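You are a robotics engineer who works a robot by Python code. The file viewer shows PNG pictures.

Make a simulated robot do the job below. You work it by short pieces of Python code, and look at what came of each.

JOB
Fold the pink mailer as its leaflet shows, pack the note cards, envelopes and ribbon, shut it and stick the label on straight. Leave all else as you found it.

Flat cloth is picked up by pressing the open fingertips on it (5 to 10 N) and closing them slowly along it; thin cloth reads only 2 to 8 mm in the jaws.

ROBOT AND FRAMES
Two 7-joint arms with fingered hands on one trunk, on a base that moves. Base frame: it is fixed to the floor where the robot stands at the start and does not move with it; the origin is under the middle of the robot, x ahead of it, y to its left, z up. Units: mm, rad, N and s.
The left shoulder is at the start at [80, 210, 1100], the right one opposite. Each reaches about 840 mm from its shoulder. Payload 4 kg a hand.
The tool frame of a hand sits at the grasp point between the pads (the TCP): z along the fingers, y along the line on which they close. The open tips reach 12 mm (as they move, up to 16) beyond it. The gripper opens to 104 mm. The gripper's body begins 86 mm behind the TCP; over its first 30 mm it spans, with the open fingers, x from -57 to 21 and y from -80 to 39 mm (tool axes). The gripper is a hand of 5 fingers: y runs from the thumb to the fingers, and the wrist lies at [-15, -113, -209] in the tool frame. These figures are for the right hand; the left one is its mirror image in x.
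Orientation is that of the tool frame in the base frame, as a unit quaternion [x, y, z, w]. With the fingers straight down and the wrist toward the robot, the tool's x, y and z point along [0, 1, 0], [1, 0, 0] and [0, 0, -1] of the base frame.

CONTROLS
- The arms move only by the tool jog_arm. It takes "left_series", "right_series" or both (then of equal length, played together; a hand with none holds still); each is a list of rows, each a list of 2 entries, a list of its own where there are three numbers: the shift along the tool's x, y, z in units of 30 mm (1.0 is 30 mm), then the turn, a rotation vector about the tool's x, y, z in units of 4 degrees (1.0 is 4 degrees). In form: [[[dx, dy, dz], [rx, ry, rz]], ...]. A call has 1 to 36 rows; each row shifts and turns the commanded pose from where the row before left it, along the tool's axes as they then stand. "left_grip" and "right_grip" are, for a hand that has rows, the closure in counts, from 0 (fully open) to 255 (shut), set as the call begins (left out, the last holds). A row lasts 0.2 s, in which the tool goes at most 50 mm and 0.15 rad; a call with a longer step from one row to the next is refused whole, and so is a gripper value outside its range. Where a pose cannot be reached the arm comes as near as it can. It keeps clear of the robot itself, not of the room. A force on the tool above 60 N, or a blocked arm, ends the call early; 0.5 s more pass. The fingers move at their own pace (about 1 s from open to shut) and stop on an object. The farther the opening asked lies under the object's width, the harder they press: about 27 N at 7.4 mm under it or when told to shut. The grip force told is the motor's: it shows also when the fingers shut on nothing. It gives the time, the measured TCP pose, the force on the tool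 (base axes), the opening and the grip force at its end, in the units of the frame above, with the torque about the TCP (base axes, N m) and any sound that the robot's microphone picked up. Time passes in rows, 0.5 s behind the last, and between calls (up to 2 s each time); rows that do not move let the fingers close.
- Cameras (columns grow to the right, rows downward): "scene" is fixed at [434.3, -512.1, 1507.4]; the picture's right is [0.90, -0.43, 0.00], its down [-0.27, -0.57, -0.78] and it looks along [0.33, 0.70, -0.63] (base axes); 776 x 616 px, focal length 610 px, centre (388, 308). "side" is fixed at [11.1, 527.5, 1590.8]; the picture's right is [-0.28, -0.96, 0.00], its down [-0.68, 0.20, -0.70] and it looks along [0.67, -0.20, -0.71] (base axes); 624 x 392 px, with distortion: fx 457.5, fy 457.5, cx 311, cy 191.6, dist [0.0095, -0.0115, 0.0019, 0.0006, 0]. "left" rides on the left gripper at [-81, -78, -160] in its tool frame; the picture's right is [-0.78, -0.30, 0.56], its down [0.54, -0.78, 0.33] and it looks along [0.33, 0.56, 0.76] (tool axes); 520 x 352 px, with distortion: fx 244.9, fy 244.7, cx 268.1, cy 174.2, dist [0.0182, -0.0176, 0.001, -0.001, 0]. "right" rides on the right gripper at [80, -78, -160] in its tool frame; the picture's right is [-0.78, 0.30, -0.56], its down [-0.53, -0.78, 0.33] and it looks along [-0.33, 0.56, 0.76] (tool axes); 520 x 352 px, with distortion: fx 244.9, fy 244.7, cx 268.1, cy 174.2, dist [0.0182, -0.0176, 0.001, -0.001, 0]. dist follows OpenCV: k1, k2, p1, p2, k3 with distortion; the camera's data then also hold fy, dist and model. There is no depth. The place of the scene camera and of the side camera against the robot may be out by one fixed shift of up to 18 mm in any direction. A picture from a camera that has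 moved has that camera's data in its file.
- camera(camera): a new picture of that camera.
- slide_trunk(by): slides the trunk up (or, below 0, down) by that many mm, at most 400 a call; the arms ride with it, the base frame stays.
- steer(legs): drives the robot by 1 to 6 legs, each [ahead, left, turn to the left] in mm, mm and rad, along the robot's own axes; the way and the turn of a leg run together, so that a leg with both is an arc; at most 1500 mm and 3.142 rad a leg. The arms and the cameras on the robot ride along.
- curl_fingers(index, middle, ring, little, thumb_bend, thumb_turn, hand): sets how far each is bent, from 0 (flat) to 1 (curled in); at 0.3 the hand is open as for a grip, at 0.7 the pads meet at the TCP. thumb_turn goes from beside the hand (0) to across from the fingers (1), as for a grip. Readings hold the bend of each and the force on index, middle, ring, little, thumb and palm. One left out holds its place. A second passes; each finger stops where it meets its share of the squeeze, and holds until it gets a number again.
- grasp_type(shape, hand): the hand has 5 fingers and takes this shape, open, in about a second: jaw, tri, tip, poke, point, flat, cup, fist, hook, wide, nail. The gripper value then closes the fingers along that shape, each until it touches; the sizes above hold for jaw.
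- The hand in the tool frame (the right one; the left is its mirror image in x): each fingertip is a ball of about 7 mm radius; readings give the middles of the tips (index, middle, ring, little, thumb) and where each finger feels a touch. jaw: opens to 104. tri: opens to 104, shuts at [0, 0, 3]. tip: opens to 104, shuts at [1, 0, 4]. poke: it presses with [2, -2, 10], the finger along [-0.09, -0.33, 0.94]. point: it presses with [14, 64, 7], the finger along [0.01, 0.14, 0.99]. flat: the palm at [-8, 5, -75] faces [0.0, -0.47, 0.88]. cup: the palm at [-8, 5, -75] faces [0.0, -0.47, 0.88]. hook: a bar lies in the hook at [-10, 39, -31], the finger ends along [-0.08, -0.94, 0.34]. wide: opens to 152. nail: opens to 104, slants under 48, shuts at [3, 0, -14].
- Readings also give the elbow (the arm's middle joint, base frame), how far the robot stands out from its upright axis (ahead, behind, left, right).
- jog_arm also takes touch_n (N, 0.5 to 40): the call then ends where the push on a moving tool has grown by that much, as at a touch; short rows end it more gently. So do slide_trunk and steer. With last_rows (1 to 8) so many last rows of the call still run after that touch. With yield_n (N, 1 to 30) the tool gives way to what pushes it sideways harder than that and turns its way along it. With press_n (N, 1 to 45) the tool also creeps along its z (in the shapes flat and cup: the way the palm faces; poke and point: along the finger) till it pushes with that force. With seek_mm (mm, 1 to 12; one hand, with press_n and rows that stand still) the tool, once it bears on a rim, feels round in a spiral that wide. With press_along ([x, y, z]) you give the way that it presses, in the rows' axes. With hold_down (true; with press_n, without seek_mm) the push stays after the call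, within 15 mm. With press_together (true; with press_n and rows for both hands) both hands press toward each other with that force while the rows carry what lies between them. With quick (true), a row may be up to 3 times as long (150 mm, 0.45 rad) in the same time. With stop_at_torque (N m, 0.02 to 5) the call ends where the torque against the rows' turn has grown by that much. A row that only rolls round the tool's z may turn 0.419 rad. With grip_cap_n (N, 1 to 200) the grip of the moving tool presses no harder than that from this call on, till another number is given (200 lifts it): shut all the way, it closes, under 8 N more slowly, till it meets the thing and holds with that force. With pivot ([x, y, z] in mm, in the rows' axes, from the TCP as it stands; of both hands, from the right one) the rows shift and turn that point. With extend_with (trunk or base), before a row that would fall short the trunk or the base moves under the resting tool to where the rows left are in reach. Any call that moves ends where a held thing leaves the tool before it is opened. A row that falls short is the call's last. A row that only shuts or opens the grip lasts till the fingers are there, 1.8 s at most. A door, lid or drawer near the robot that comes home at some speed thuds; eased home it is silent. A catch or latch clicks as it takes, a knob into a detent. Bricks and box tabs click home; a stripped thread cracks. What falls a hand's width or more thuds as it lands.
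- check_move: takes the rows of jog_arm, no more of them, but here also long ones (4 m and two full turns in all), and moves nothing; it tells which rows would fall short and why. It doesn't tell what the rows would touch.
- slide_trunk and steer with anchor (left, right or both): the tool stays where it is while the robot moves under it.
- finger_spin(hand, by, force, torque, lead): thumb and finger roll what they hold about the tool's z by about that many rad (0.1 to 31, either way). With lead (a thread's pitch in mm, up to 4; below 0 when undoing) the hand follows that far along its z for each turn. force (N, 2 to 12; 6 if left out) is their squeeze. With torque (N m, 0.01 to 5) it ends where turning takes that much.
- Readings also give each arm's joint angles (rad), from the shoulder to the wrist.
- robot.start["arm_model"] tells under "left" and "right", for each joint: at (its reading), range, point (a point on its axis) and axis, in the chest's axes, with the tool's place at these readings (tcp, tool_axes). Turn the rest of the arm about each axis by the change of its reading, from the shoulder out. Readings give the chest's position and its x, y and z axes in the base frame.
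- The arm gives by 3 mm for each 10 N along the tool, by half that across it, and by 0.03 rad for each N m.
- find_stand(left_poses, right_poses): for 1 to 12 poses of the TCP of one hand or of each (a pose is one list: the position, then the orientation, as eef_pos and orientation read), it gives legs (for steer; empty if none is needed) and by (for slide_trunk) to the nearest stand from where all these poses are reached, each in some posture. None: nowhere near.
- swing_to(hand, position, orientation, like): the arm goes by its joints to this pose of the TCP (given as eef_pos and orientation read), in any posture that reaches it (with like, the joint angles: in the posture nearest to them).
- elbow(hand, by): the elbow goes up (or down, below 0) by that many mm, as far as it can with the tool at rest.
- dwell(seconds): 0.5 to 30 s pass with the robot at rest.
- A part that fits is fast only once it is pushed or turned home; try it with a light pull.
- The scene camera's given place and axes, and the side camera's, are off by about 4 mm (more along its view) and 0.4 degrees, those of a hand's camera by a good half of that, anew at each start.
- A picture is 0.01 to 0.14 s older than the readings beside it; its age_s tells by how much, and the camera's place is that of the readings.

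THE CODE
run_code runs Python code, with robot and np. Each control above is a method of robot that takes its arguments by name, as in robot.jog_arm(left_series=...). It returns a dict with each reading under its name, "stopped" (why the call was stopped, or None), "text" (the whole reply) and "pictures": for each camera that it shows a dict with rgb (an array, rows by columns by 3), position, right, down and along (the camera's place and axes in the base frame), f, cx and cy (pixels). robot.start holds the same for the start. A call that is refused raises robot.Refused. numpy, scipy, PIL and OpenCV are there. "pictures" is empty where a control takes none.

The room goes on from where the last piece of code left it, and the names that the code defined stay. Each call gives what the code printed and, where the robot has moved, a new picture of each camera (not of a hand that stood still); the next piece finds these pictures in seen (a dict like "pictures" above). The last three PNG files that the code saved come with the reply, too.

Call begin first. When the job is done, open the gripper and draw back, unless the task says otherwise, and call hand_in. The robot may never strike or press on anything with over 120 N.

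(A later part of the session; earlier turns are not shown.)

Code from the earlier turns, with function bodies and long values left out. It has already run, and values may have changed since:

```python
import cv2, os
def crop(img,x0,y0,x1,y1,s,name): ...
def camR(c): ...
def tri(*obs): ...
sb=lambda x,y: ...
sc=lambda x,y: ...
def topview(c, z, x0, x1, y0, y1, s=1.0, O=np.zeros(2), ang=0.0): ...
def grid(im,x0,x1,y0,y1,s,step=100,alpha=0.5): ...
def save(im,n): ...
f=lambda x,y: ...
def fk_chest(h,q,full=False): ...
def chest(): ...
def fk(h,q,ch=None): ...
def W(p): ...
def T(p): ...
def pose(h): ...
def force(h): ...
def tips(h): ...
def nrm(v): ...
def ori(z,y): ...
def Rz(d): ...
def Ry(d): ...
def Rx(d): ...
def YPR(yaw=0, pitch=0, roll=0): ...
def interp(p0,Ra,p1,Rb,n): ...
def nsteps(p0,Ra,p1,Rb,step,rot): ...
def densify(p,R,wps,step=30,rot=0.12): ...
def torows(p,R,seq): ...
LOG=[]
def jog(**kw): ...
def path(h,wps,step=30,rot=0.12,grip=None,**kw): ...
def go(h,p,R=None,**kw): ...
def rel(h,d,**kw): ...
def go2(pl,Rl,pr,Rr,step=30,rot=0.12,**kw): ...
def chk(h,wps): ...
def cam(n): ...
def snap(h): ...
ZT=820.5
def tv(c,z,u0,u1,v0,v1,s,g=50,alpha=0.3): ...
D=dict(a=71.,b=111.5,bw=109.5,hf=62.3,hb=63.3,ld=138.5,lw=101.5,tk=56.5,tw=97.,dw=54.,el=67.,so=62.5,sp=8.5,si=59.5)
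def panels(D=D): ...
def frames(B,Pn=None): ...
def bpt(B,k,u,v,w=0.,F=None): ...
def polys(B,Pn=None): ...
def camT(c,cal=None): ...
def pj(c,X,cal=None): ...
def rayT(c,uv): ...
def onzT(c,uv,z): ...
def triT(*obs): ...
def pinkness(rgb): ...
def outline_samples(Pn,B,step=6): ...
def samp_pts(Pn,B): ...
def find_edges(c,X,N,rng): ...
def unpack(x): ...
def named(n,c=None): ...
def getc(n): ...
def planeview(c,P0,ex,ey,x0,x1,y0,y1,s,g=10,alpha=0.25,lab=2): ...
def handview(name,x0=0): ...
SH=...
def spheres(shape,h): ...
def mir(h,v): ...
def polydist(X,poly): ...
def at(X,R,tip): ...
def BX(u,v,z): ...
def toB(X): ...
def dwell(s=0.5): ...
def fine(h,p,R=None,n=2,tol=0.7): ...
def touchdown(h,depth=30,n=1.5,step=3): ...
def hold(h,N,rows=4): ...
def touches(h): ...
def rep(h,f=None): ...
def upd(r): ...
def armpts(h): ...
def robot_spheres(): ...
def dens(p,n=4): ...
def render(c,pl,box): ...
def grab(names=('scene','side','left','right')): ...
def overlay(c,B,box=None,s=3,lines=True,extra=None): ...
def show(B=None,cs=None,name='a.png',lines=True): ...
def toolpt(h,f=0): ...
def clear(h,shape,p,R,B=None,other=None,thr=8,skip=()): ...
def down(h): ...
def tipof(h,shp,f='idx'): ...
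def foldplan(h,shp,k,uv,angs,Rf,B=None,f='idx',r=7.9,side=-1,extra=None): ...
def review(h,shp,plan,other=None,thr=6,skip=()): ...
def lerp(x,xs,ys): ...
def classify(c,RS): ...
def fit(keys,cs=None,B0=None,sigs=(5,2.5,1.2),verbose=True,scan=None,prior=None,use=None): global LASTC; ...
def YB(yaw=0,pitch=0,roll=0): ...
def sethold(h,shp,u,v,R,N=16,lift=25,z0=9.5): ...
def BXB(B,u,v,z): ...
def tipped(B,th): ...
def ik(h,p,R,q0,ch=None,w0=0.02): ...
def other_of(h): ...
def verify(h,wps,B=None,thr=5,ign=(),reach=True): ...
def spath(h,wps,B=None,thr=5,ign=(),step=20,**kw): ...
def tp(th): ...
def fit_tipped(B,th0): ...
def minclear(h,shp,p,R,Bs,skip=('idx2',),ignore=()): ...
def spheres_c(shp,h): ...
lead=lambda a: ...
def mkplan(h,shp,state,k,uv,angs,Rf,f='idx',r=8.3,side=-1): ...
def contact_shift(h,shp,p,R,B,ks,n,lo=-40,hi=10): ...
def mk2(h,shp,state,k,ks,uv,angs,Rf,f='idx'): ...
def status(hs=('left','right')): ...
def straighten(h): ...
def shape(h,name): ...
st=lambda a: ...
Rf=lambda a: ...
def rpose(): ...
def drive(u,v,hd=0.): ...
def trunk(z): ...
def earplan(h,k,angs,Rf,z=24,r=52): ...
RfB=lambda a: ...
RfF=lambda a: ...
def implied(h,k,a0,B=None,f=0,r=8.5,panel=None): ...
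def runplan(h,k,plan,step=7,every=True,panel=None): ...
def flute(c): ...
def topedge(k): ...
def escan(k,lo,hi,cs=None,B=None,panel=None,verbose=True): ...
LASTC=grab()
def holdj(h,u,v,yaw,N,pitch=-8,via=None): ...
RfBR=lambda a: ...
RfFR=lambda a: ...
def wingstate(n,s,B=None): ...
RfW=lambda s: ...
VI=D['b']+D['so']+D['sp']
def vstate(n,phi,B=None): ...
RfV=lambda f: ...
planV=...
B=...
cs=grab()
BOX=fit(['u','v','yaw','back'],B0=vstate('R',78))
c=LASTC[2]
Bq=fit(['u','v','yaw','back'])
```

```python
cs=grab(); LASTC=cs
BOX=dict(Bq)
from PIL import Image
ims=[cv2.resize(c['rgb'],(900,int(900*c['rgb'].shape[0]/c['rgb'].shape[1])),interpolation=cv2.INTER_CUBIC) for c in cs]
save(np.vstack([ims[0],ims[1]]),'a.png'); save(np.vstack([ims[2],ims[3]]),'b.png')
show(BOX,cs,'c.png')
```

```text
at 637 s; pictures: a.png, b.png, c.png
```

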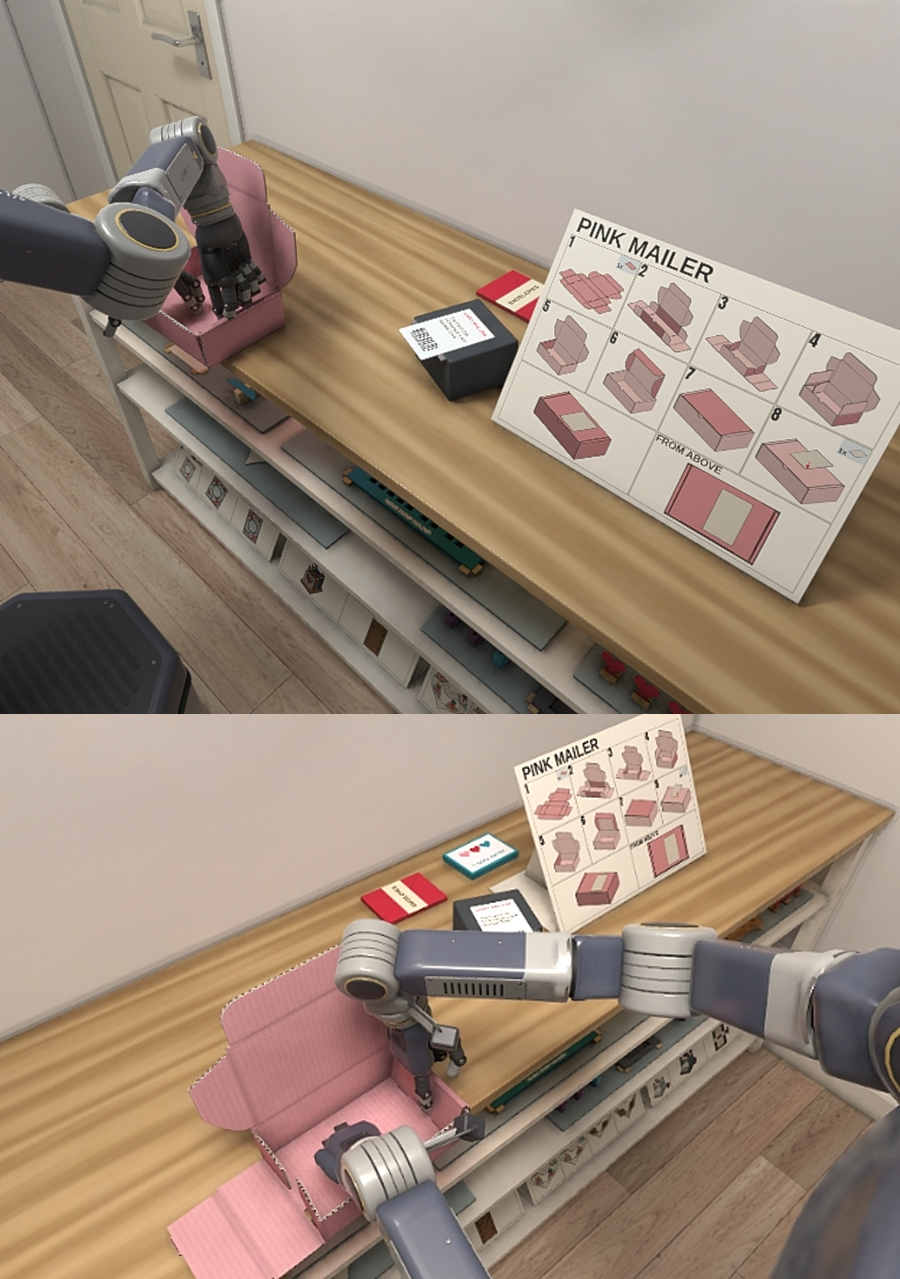

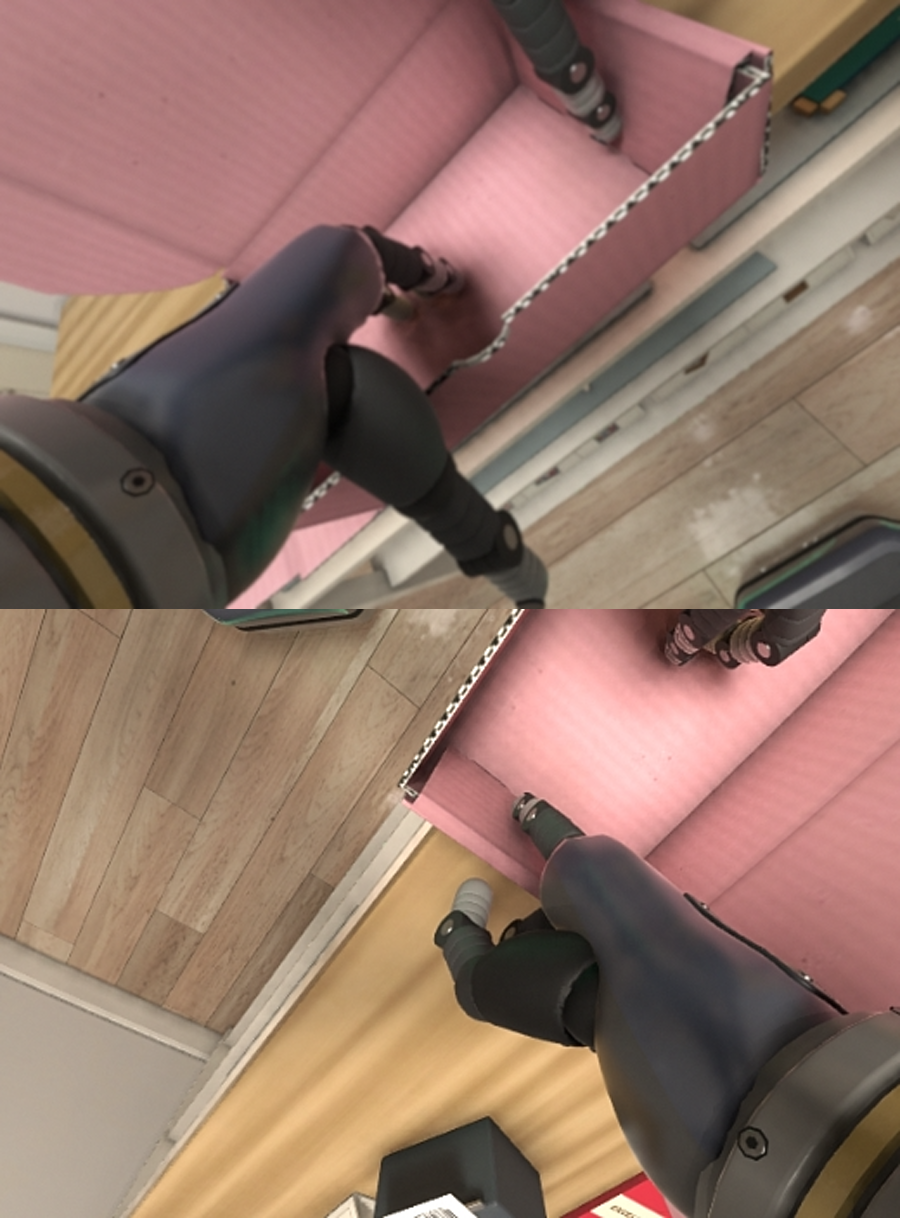

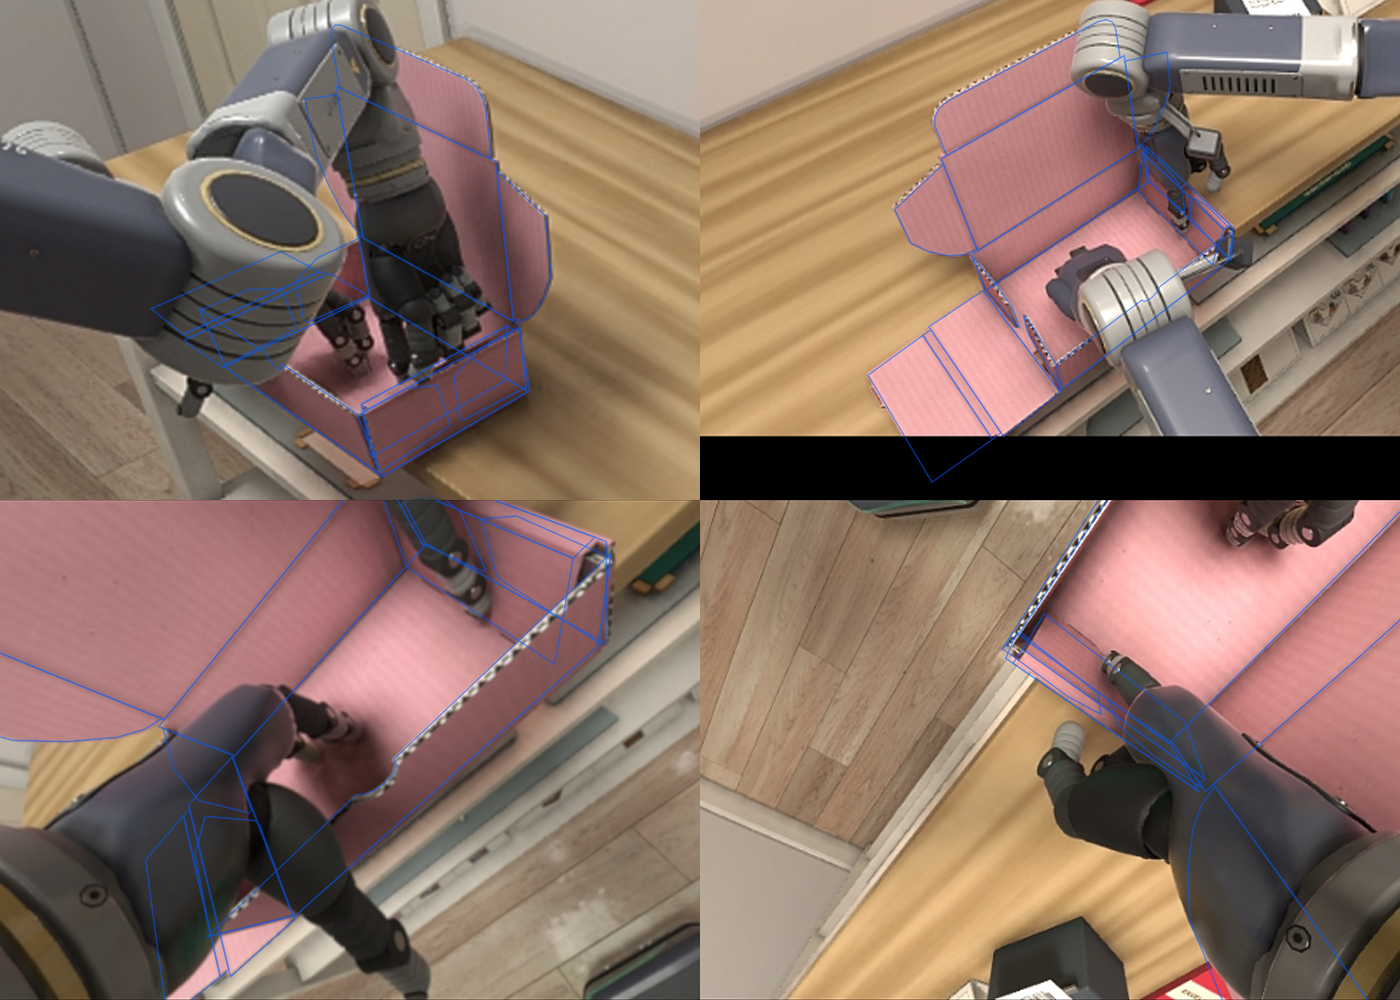

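```python
for k in SH: print(k, SH[k] if not isinstance(SH[k],dict) else {a:np.round(b,0).tolist() for a,b in SH[k].items()})
crop(cs[2]['rgb'],280,0,470,130,6,'a.png'); crop(cs[3]['rgb'],210,40,400,200,6,'b.png')
```

```text
long {'mid': [[-11, 33, -79], [-11, 26, -30], [-10, -3, -38], [-10, -7, -57]], 'ring': [[-30, 28, -80], [-29, 18, -35], [-27, -8, -45], [-25, -9, -63]], 'lit': [[-47, 20, -82], [-44, 10, -46], [-40, -9, -52], [-37, -10, -67]], 'idx': [[10.0, 28.0, -79.0], [11.0, 66.0, -53.0], [12.0, 86.0, -37.0], [12.0, 98.0, -26.0]], 'thb': [[3, -27, -90], [10, -15, -45], [15, 10, -27], [18, 31, -27]]}
long2 {'mid': [[-11, 33, -79], [-11, 34, -30], [-10, 3, -30], [-9, -4, -47]], 'ring': [[-30, 28, -80], [-29, 26, -34], [-27, -3, -37], [-25, -7, -55]], 'lit': [[-47, 20, -82], [-44, 15, -45], [-40, -5, -47], [-37, -8, -61]], 'idx': [[10.0, 28.0, -79.0], [11.0, 66.0, -53.0], [12.0, 86.0, -37.0], [12.0, 98.0, -26.0]], 'thb': [[0, -27, -90], [3, -42, -50], [5, -18, -26], [7, -3, -42]]}
point {'mid': [[-11, 33, -79], [-11, 26, -30], [-10, -3, -38], [-10, -7, -57]], 'ring': [[-30, 28, -80], [-29, 18, -35], [-27, -8, -45], [-25, -9, -63]], 'lit': [[-47, 20, -82], [-44, 10, -46], [-40, -9, -52], [-37, -10, -67]], 'idx': [[10.0, 28.0, -79.0], [12.0, 45.0, -34.0], [13.0, 53.0, -10.0], [14.0, 59.0, 3.0]], 'thb': [[3, -27, -90], [10, -15, -45], [15, 10, -27], [18, 31, -27]]}
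poke {'mid': [[-11, 33, -79], [-11, 34, -30], [-10, 3, -30], [-9, -4, -47]], 'ring': [[-30, 28, -80], [-29, 26, -34], [-27, -3, -37], [-25, -7, -55]], 'lit': [[-47, 20, -82], [-44, 15, -45], [-40, -5, -47], [-37, -8, -61]], 'idx': [[10.0, 28.0, -79.0], [6.0, 18.0, -34.0], [3.0, 7.0, -11.0], [2.0, 1.0, 3.0]], 'thb': [[0, -27, -90], [3, -42, -50], [5, -18, -26], [7, -3, -42]]}
thumbnail {'mid': [[-11, 33, -79], [-11, 34, -30], [-10, 3, -30], [-9, -4, -47]], 'ring': [[-30, 28, -80], [-29, 26, -34], [-27, -3, -37], [-25, -7, -55]], 'lit': [[-47, 20, -82], [-44, 15, -45], [-40, -5, -47], [-37, -8, -61]], 'idx': [[10.0, 28.0, -79.0], [11.0, 66.0, -53.0], [12.0, 86.0, -37.0], [12.0, 98.0, -26.0]], 'thb': [[0, -27, -90], [0, -44, -53], [1, -45, -18], [2, -25, -15]]}
nail {'mid': [[-11, 33, -79], [-11, 34, -30], [-10, 3, -30], [-9, -4, -47]], 'ring': [[-30, 28, -80], [-29, 26, -34], [-27, -3, -37], [-25, -7, -55]], 'lit': [[-47, 20, -82], [-44, 15, -45], [-40, -5, -47], [-37, -8, -61]], 'idx': [[10, 28, -79], [6, 52, -42], [4, 41, -19], [2, 24, -14]], 'thb': [[0, -27, -90], [0, -44, -53], [1, -45, -18], [2, -25, -15]]}
tip {'mid': [[-11, 33, -79], [-11, 34, -30], [-10, 3, -30], [-9, -4, -47]], 'ring': [[-30, 28, -80], [-29, 26, -34], [-27, -3, -37], [-25, -7, -55]], 'lit': [[-47, 20, -82], [-44, 15, -45], [-40, -5, -47], [-37, -8, -61]], 'idx': [[10.0, 28.0, -79.0], [5.0, 46.0, -35.0], [2.0, 54.0, -11.0], [0.0, 59.0, 2.0]], 'thb': [[0.0, -27.0, -90.0], [0.0, -40.0, -50.0], [0.0, -50.0, -16.0], [0.0, -58.0, 2.0]]}
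jaw {'idx': [[10.0, 28.0, -79.0], [8.0, 55.0, -42.0], [7.0, 60.0, -14.0], [6.0, 59.0, 4.0]], 'mid': [[-11.0, 33.0, -79.0], [-11.0, 68.0, -42.0], [-11.0, 68.0, -12.0], [-11.0, 58.0, 4.0]], 'ring': [[-30.0, 28.0, -80.0], [-29.0, 58.0, -43.0], [-28.0, 62.0, -16.0], [-27.0, 60.0, 0.0]], 'lit': [[-47, 20, -82], [-46, 40, -49], [-44, 51, -30], [-43, 57, -19]], 'thb': [[0.0, -27.0, -90.0], [0.0, -40.0, -50.0], [0.0, -50.0, -16.0], [0.0, -58.0, 2.0]]}
jawt {'idx': [[10.0, 28.0, -79.0], [8.0, 55.0, -42.0], [7.0, 60.0, -14.0], [6.0, 59.0, 4.0]], 'mid': [[-11.0, 33.0, -79.0], [-11.0, 68.0, -42.0], [-11.0, 68.0, -12.0], [-11.0, 58.0, 4.0]], 'ring': [[-30.0, 28.0, -80.0], [-29.0, 58.0, -43.0], [-28.0, 62.0, -16.0], [-27.0, 60.0, 0.0]], 'lit': [[-47, 20, -82], [-46, 40, -49], [-44, 51, -30], [-43, 57, -19]], 'thb': [[0, -27, -90], [0, -46, -54], [0, -64, -25], [-1, -77, -7]]}
at 637 s; pictures: a.png, b.png
```

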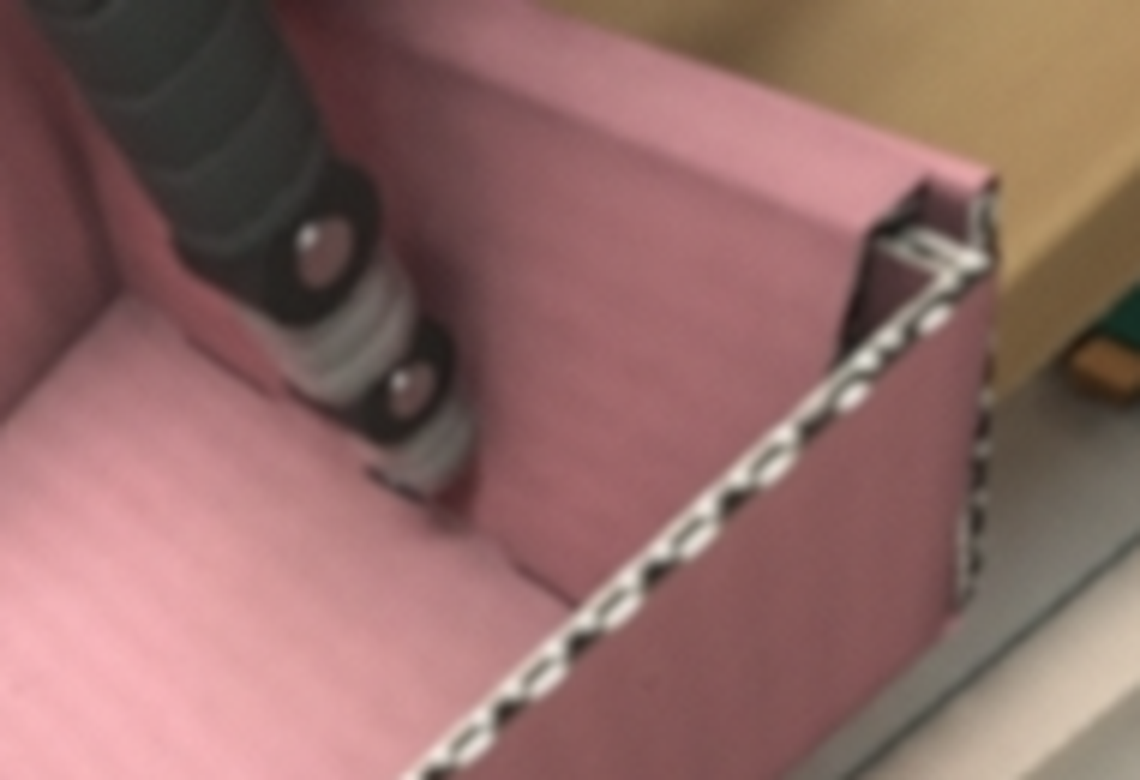

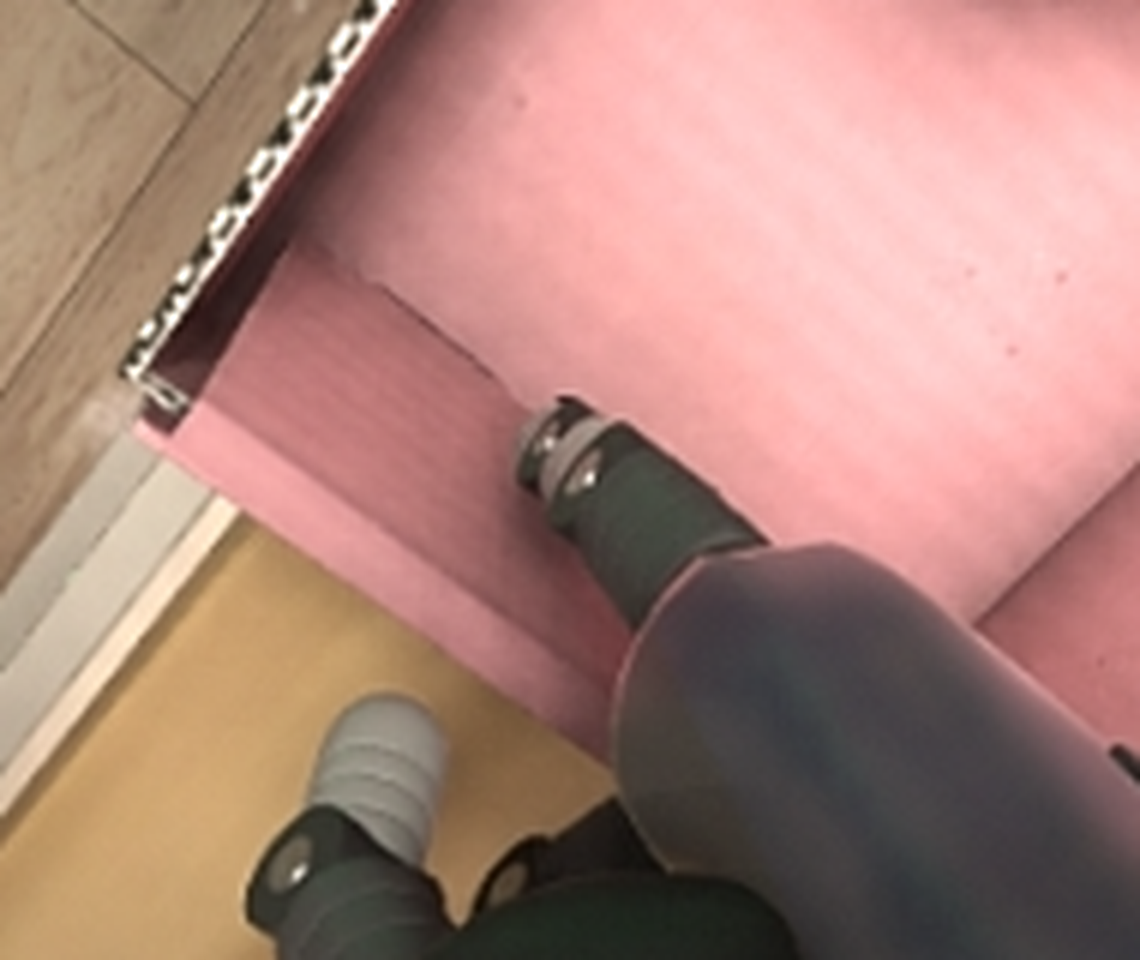

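```python
print(LOG[-1])
import re,collections
cnt=collections.Counter(re.sub(r'[-\d\.]+','#',l)[:60] for t in LOG for l in t.split('\n'))
for k,v in cnt.items(): print(v,k)
def fl(c,uv,z=3): return toB(onzT(c,uv,ZT+z)).round(1)
for x,y in[(380,288),(500,380),(295,238)]: print('R',fl(cs[3],(210+x/6-.42,40+y/6-.42)))
for x,y in[(190,342),(275,398),(510,560),(575,603),(130,292)]: print('L',fl(cs[2],(280+x/6-.42,y/6-.42)))
rep('right')
ims=[planeview(c,BX(0,0,3),Rz(BOX['yaw'])@[0,-1,0],Rz(BOX['yaw'])@[-1,0,0],60,140,-85,85,5) for c in (cs[2],cs[3],cs[1])]
save(np.hstack(ims),'a.png')
```

```text
t: 636.7
left_eef_pos: [416.3, 493.5, 834.0]
left_orientation: [0.625, 0.78, -0.016, -0.013]
left_contact_force: [-1.1, -4.0, 22.6]
left_still pressing with: 24
left_ft_torque: [0.52, -1.38, -0.21]
left_gripper_width: 121.5
left_finger_force: 10.8
left_shape: fingers
left_bend: [0.3, 0.28, 0.3, 0.3, 0.0, 1.0]
left_finger forces: [0.5, 22.4, 0.0, 0.0, 0.0, 0.0]
left_fingertips: [[-6.3, 57.6, 2.8], [7.9, 63.6, 1.4], [27.8, 59.0, -0.3], [42.9, 56.2, -18.6], [0.6, -78.3, -7.0]]
left_touch: [[-5.8, 58.4, 8.9], [11.3, 65.8, 9.6], -, -, -]
left_joint angles: [1.531, -0.398, -1.71, 1.595, -0.387, -1.044, -0.012]
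left_elbow: [21.1, 408.7, 1007.8]
right_eef_pos: [541.5, 334.7, 915.1]
right_orientation: [-0.169, 0.854, -0.484, 0.092]
right_contact_force: [-5.2, 7.2, 1.2]
right_ft_torque: [0.65, 0.45, 0.05]
right_gripper_width: 53.4
right_finger_force: 4.8
right_shape: fingers
right_bend: [0.0, 1.0, 1.0, 1.0, 0.99, 0.87]
right_finger forces: [9.4, 0.0, 0.0, 0.0, 0.1, 0.0]
right_fingertips: [[9.0, 98.4, -26.9], [-10.2, -7.7, -56.8], [-25.1, -9.6, -62.9], [-37.2, -10.2, -67.0], [18.1, 31.2, -27.6]]
right_touch: [[8.8, 98.1, -23.6], -, -, -, -]
right_joint angles: [0.175, 1.019, -1.269, 1.04, 0.684, -1.801, -0.801]
right_elbow: [413.7, 168.7, 1122.9]
right joints allow a turn about the tool's z of: [1.396, -0.873]
trunk travel left (down, up): [-660.0, 180.0]
robot x, y, heading: [10.6, 297.9, 0.393]
stands out: [573.0, 270.0, 282.0, 348.0]
chest position: [7.5, 297.5, 1284.1]
chest axes: [[0.9252, 0.3794, 0.0008], [-0.3794, 0.9252, -0.0004], [-0.0009, 0.0, 1.0]]
250 t: #
250 left_eef_pos: [#, #, #]
250 left_orientation: [#, #, #, #]
250 left_contact_force: [#, #, #]
250 left_ft_torque: [#, #, #]
250 left_gripper_width: #
250 left_finger_force: #
24 left_shape: jaw
250 left_bend: [#, #, #, #, #, #]
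250 left_finger forces: [#, #, #, #, #, #]
250 left_fingertips: [[#, #, #], [#, #, #], [#, #, #], [#, #, #]
250 left_joint angles: [#, #, #, #, #, #, #]
250 left_elbow: [#, #, #]
250 right_eef_pos: [#, #, #]
250 right_orientation: [#, #, #, #]
250 right_contact_force: [#, #, #]
250 right_ft_torque: [#, #, #]
250 right_gripper_width: #
250 right_finger_force: #
56 right_shape: jaw
250 right_bend: [#, #, #, #, #, #]
250 right_finger forces: [#, #, #, #, #, #]
250 right_fingertips: [[#, #, #], [#, #, #], [#, #, #], [#, #, #
250 right_joint angles: [#, #, #, #, #, #, #]
250 right_elbow: [#, #, #]
116 left joints allow a turn about the tool's z of: [#, #]
153 right joints allow a turn about the tool's z of: [#, #]
250 trunk travel left (down, up): [#, #]
250 robot x, y, heading: [#, #, #]
250 stands out: [#, #, #, #]
250 chest position: [#, #, #]
250 chest axes: [[#, #, #], [#, #, #], [#, #, #]]
14 left_shape: poke
8 right_shape: poke
79 right_touch: [[#, #, #], #, #, #, #]
8 stopped in row # (right hand): the force on the tool changed
97 left_touch: [[#, #, #], #, #, #, #]
9 stopped in row # (left hand): the force on the tool changed 
19 left_mean force: [#, #, #]
19 right_mean force: [#, #, #]
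5 right_shape: nail
139 right_shape: fingers
103 left_shape: point
103 left_still pressing with: #
11 right_touch: [#, #, #, #, [#, #, #]]
42 right_shape: point
54 right_still pressing with: #
109 left_shape: fingers
41 right_touch: [#, [#, #, #], #, #, #]
37 left_touch: [#, [#, #, #], #, #, #]
7 left_touch: [[#, #, #], [#, #, #], #, #, #]
R [-48.3 -86.7   3. ]
R [-24.  -86.5   3. ]
R [-63.3 -88.6   3. ]
L [ 45.6 -89.6   3. ]
L [ 23.4 -89.7   3. ]
L [-27.9 -89.2   3. ]
L [-39.6 -89.2   3. ]
L [ 64.7 -90.9   3. ]
right idx [-17.5 -89.7  24.2] thb [ -27.8 -123.3   82.2] F [-2.1  8.6  1.2] ff [9.4, 0.0, 0.0, 0.0, 0.1, 0.0] touch [[8.8, 98.1, -23.6], None, None, None, None]
at 637 s; pictures: a.png
```

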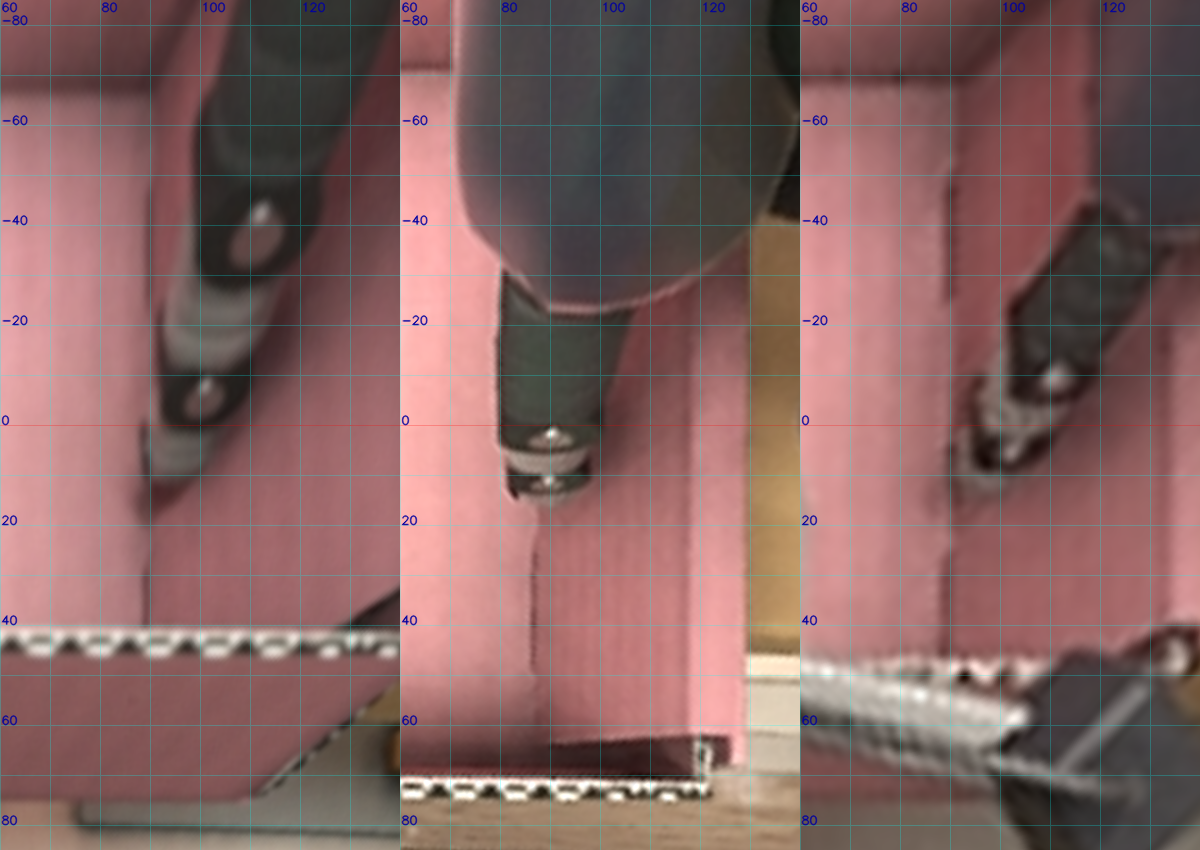

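```python
for i in range(4):
    rel('right',[0,7,2],step=4); rep('right')
cs=grab(); LASTC=cs; show(BOX,cs,'a.png')
```

```text
right idx [-18.3 -89.7  24.2] thb [ -24.3 -118.8   81.5] F [-0.2  8.1 -1.6] ff [6.1, 0.0, 0.1, 0.0, 0.0, 0.1] touch [[12.9, 94.7, -19.7], None, None, None, None]
right idx [-20.8 -79.7  26.2] thb [ -26.7 -115.3   83.9] F [-0.5  0.2 -0.1] ff [0.9, 0.0, 0.1, 0.0, 0.1, 0.1] touch [[13.6, 98.5, -23.7], None, None, None, None]
right idx [-17.4 -81.5  28. ] thb [ -25.1 -108.5   85.4] F [1.  1.3 0.6] ff [0.7, 0.0, 0.0, 0.0, 0.0, 0.0] touch [[11.9, 94.1, -16.4], None, None, None, None]
right idx [-15.9 -75.9  30.7] thb [ -24.  -102.4   88.5] F [ 0.1  0.5 -0.6] ff [0.6, 0.1, 0.1, 0.0, 0.0, 0.1] touch [[11.2, 96.2, -16.6], None, None, None, None]
at 641 s; pictures: scene, right, side, a.png
```

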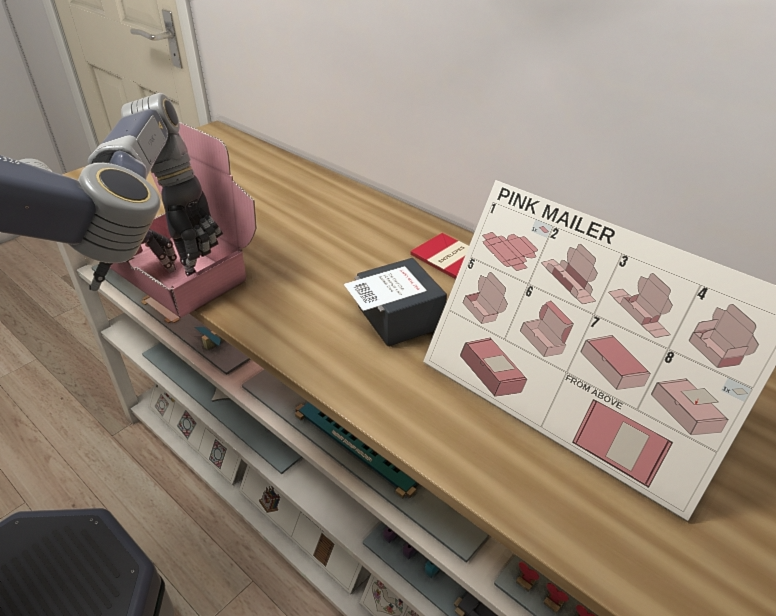

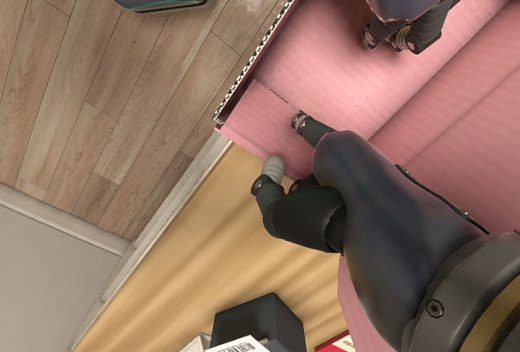

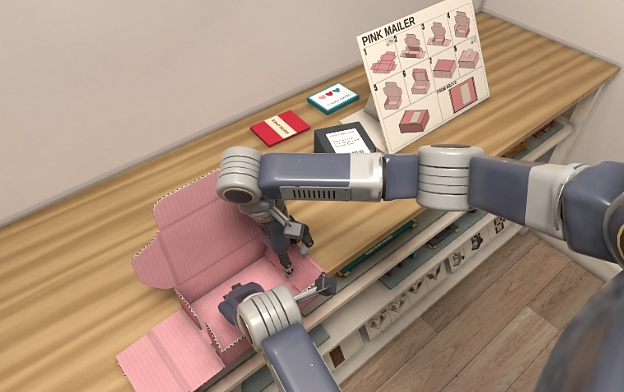

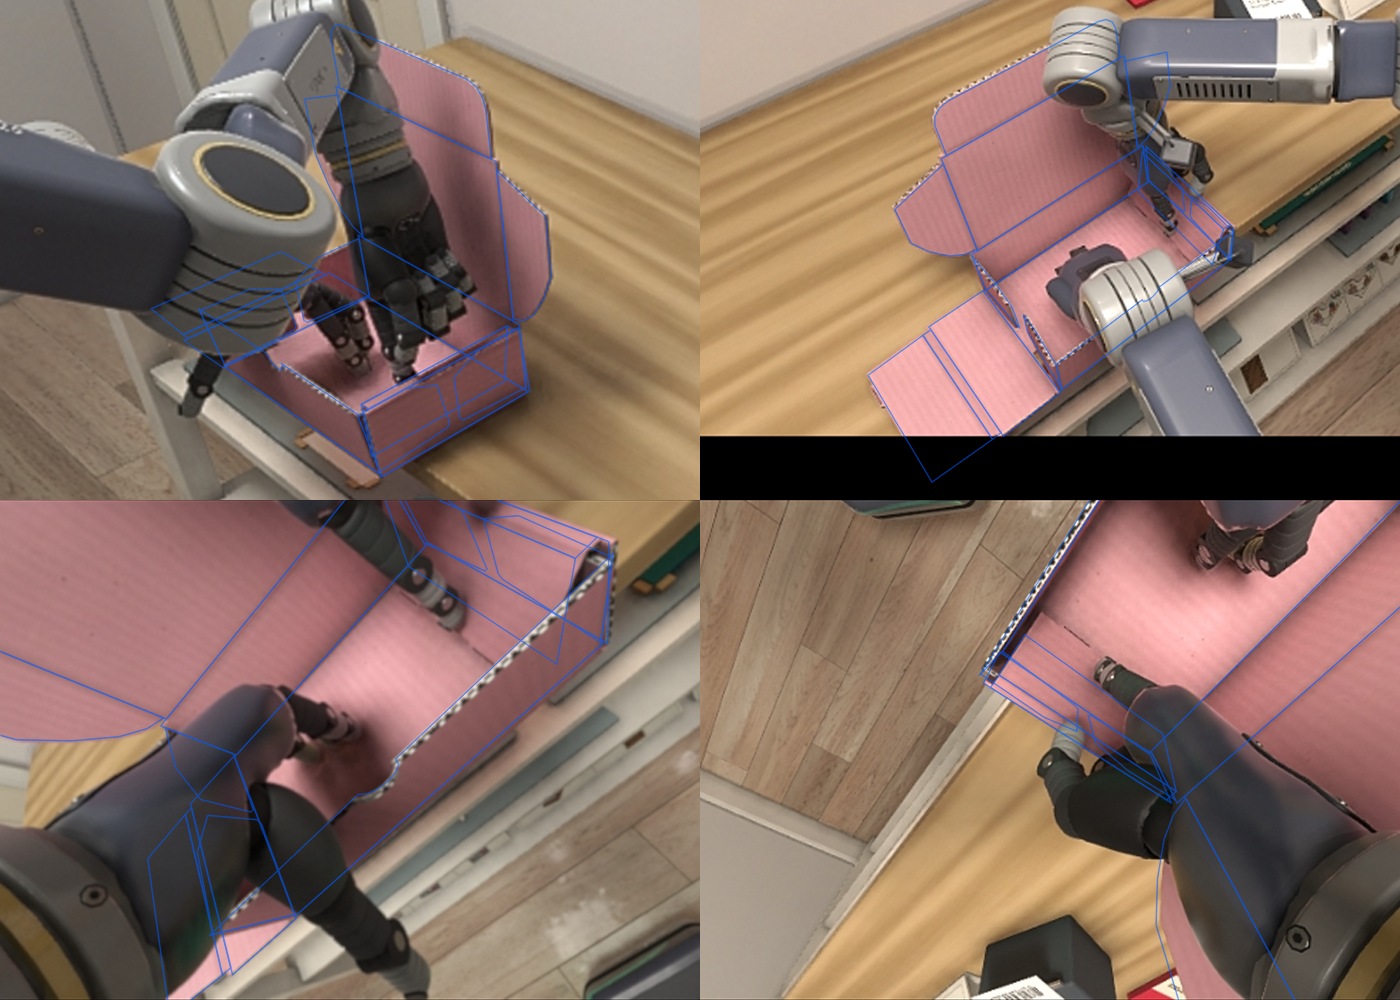

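```python
for i in range(3):
    rel('right',[0,6,10],step=5); rep('right')
rel('right',[0,0,30],step=8); rep('right')
rel('right',[0,-15,30],step=10); rep('right')
cs=grab(); LASTC=cs; show(BOX,cs,'a.png')
```

```text
right idx [-14.3 -64.9  39.1] thb [-24.1 -95.8  98.4] F [0.7 0.3 0.9] ff [0.7, 0.0, 0.0, 0.0, 0.0, 0.0] touch [[10.9, 99.8, -20.6], None, None, None, None]
right idx [-15.7 -61.6  48.8] thb [-23.6 -90.3 107. ] F [ 1.1 -0.5  1.1] ff [0.0, 0.0, 0.1, 0.0, 0.1, 0.0] touch None
right idx [-17.8 -54.8  59.1] thb [-25.4 -84.2 117.1] F [ 0.2 -0.5  0.5] ff [0.0, 0.0, 0.0, 0.1, 0.1, 0.0] touch None
right idx [-16.7 -55.9  90.3] thb [-24.2 -85.2 148.3] F [ 0.  -0.2  0.1] ff [0.1, 0.0, 0.1, 0.0, 0.1, 0.0] touch None
right idx [-18.1 -71.  118.9] thb [ -25.6 -100.5  176.9] F [0.  0.  0.4] ff [0.1, 0.1, 0.1, 0.0, 0.1, 0.0] touch None
at 646 s; pictures: scene, right, side, a.png
```

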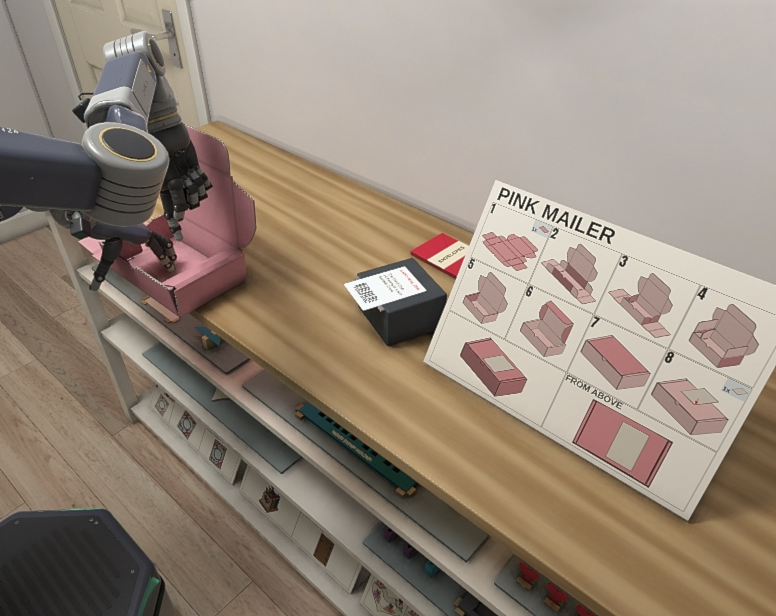

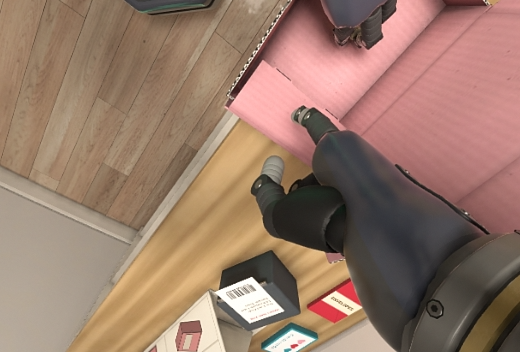

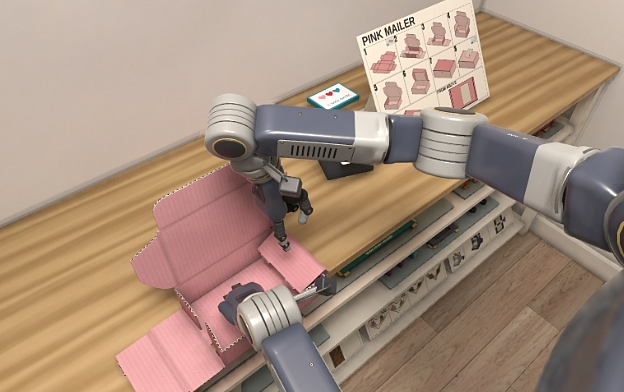

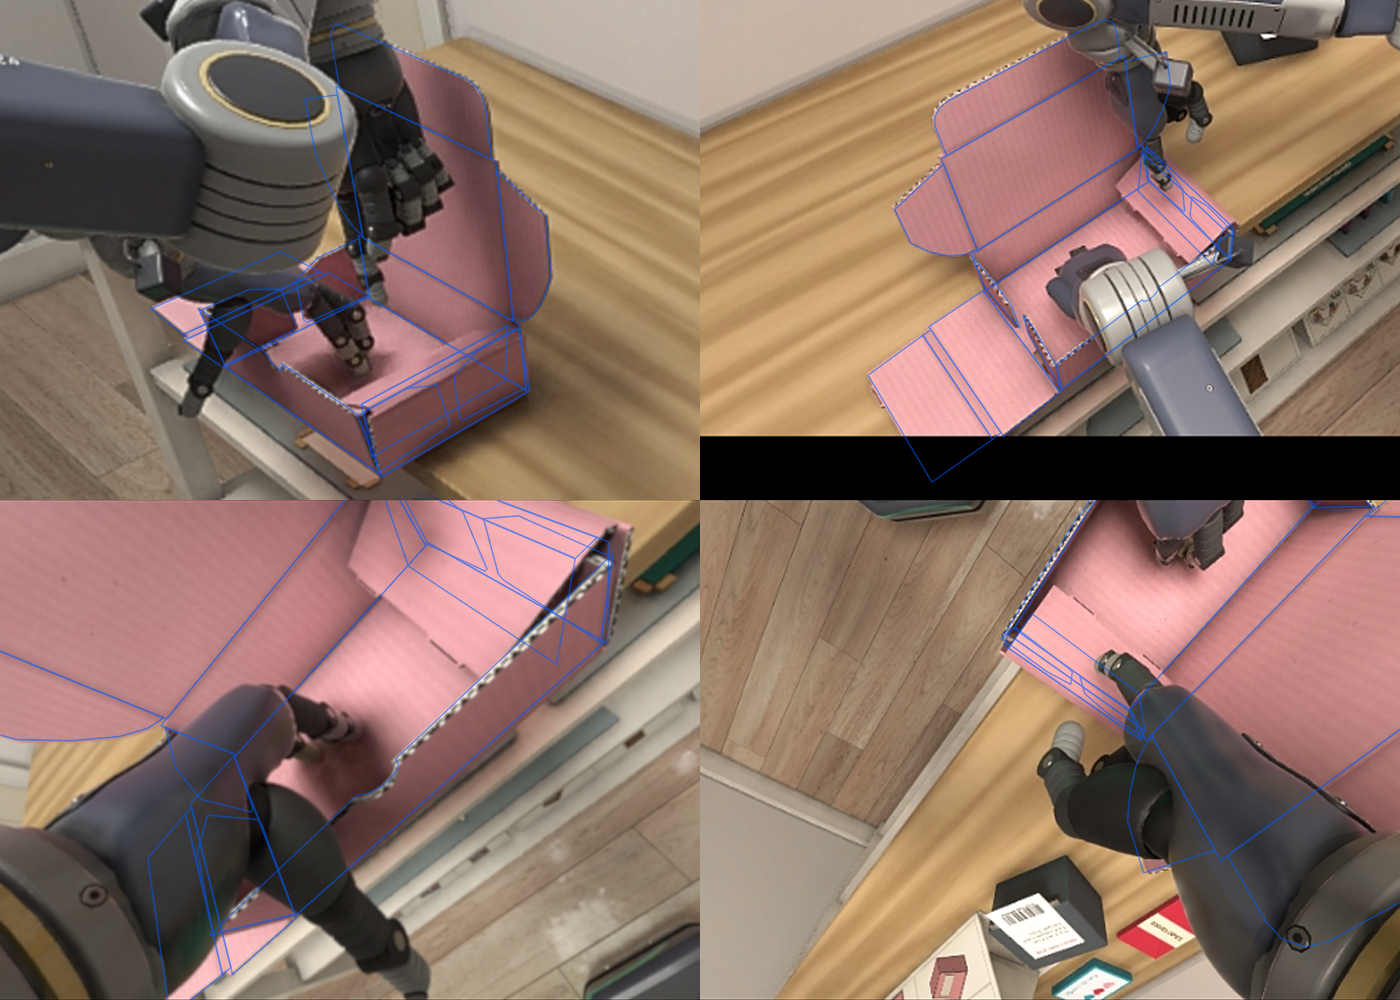

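```python
Bq=dict(BOX,sideR=86,spineR=75,innerR=45)
for a in (30,40,50):
    print(a, escan('innerR',10,80,cs,dict(Bq,spineR=a+40)))
escan('sideR',70,100,cs,Bq)
R=YB(90,0); p=BX(-8,-125,150)
q,Q=pose('right')
wps=[(q+[0,-25,10],Q),(p,R)]
print(verify('right',wps,Bq,thr=8))
print(chk('right',wps+[(BX(-8,-107,90),R),(BX(-8,-107,22),R)]))
for z in(150,90,22): print(z,clear('right','jaw',BX(-8,-107,z),R,Bq,other_of('right'),thr=15))
show(Bq,cs,'a.png')
```

```text
innerR 55.5 {'scene': (74.0, 2.7), 'side': (62.5, 3.9), 'left': (56.5, 5.8), 'right': (66.5, 3.3)}
30 55.5
innerR 52.0 {'scene': (63.5, 2.5), 'side': (54.5, 3.9), 'left': (47.5, 5.3), 'right': (58.0, 2.1)}
40 52.0
innerR 40.5 {'scene': (28.5, 2.5), 'side': (45.5, 3.8), 'left': (38.5, 5.0), 'right': (48.5, 2.0)}
50 40.5
sideR 94.0 {'scene': (95.0, 1.2), 'side': (94.5, 2.4), 'left': (81.5, 1.5), 'right': (100.0, 1.5)}
True
every row is in reach
right fingertips at the last pose, as now bent (base frame): [[470.0, 472.0, 869.0], [533.0, 387.0, 901.0], [548.0, 391.0, 907.0], [559.0, 396.0, 911.0], [492.0, 410.0, 871.0]]
150 {}
90 {}
22 {'table': ('idx2', 11.5), 'base': ('idx2', 9.6), 'innerR': ('lit2', -3.9)}
at 646 s; pictures: scene, side, a.png
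```

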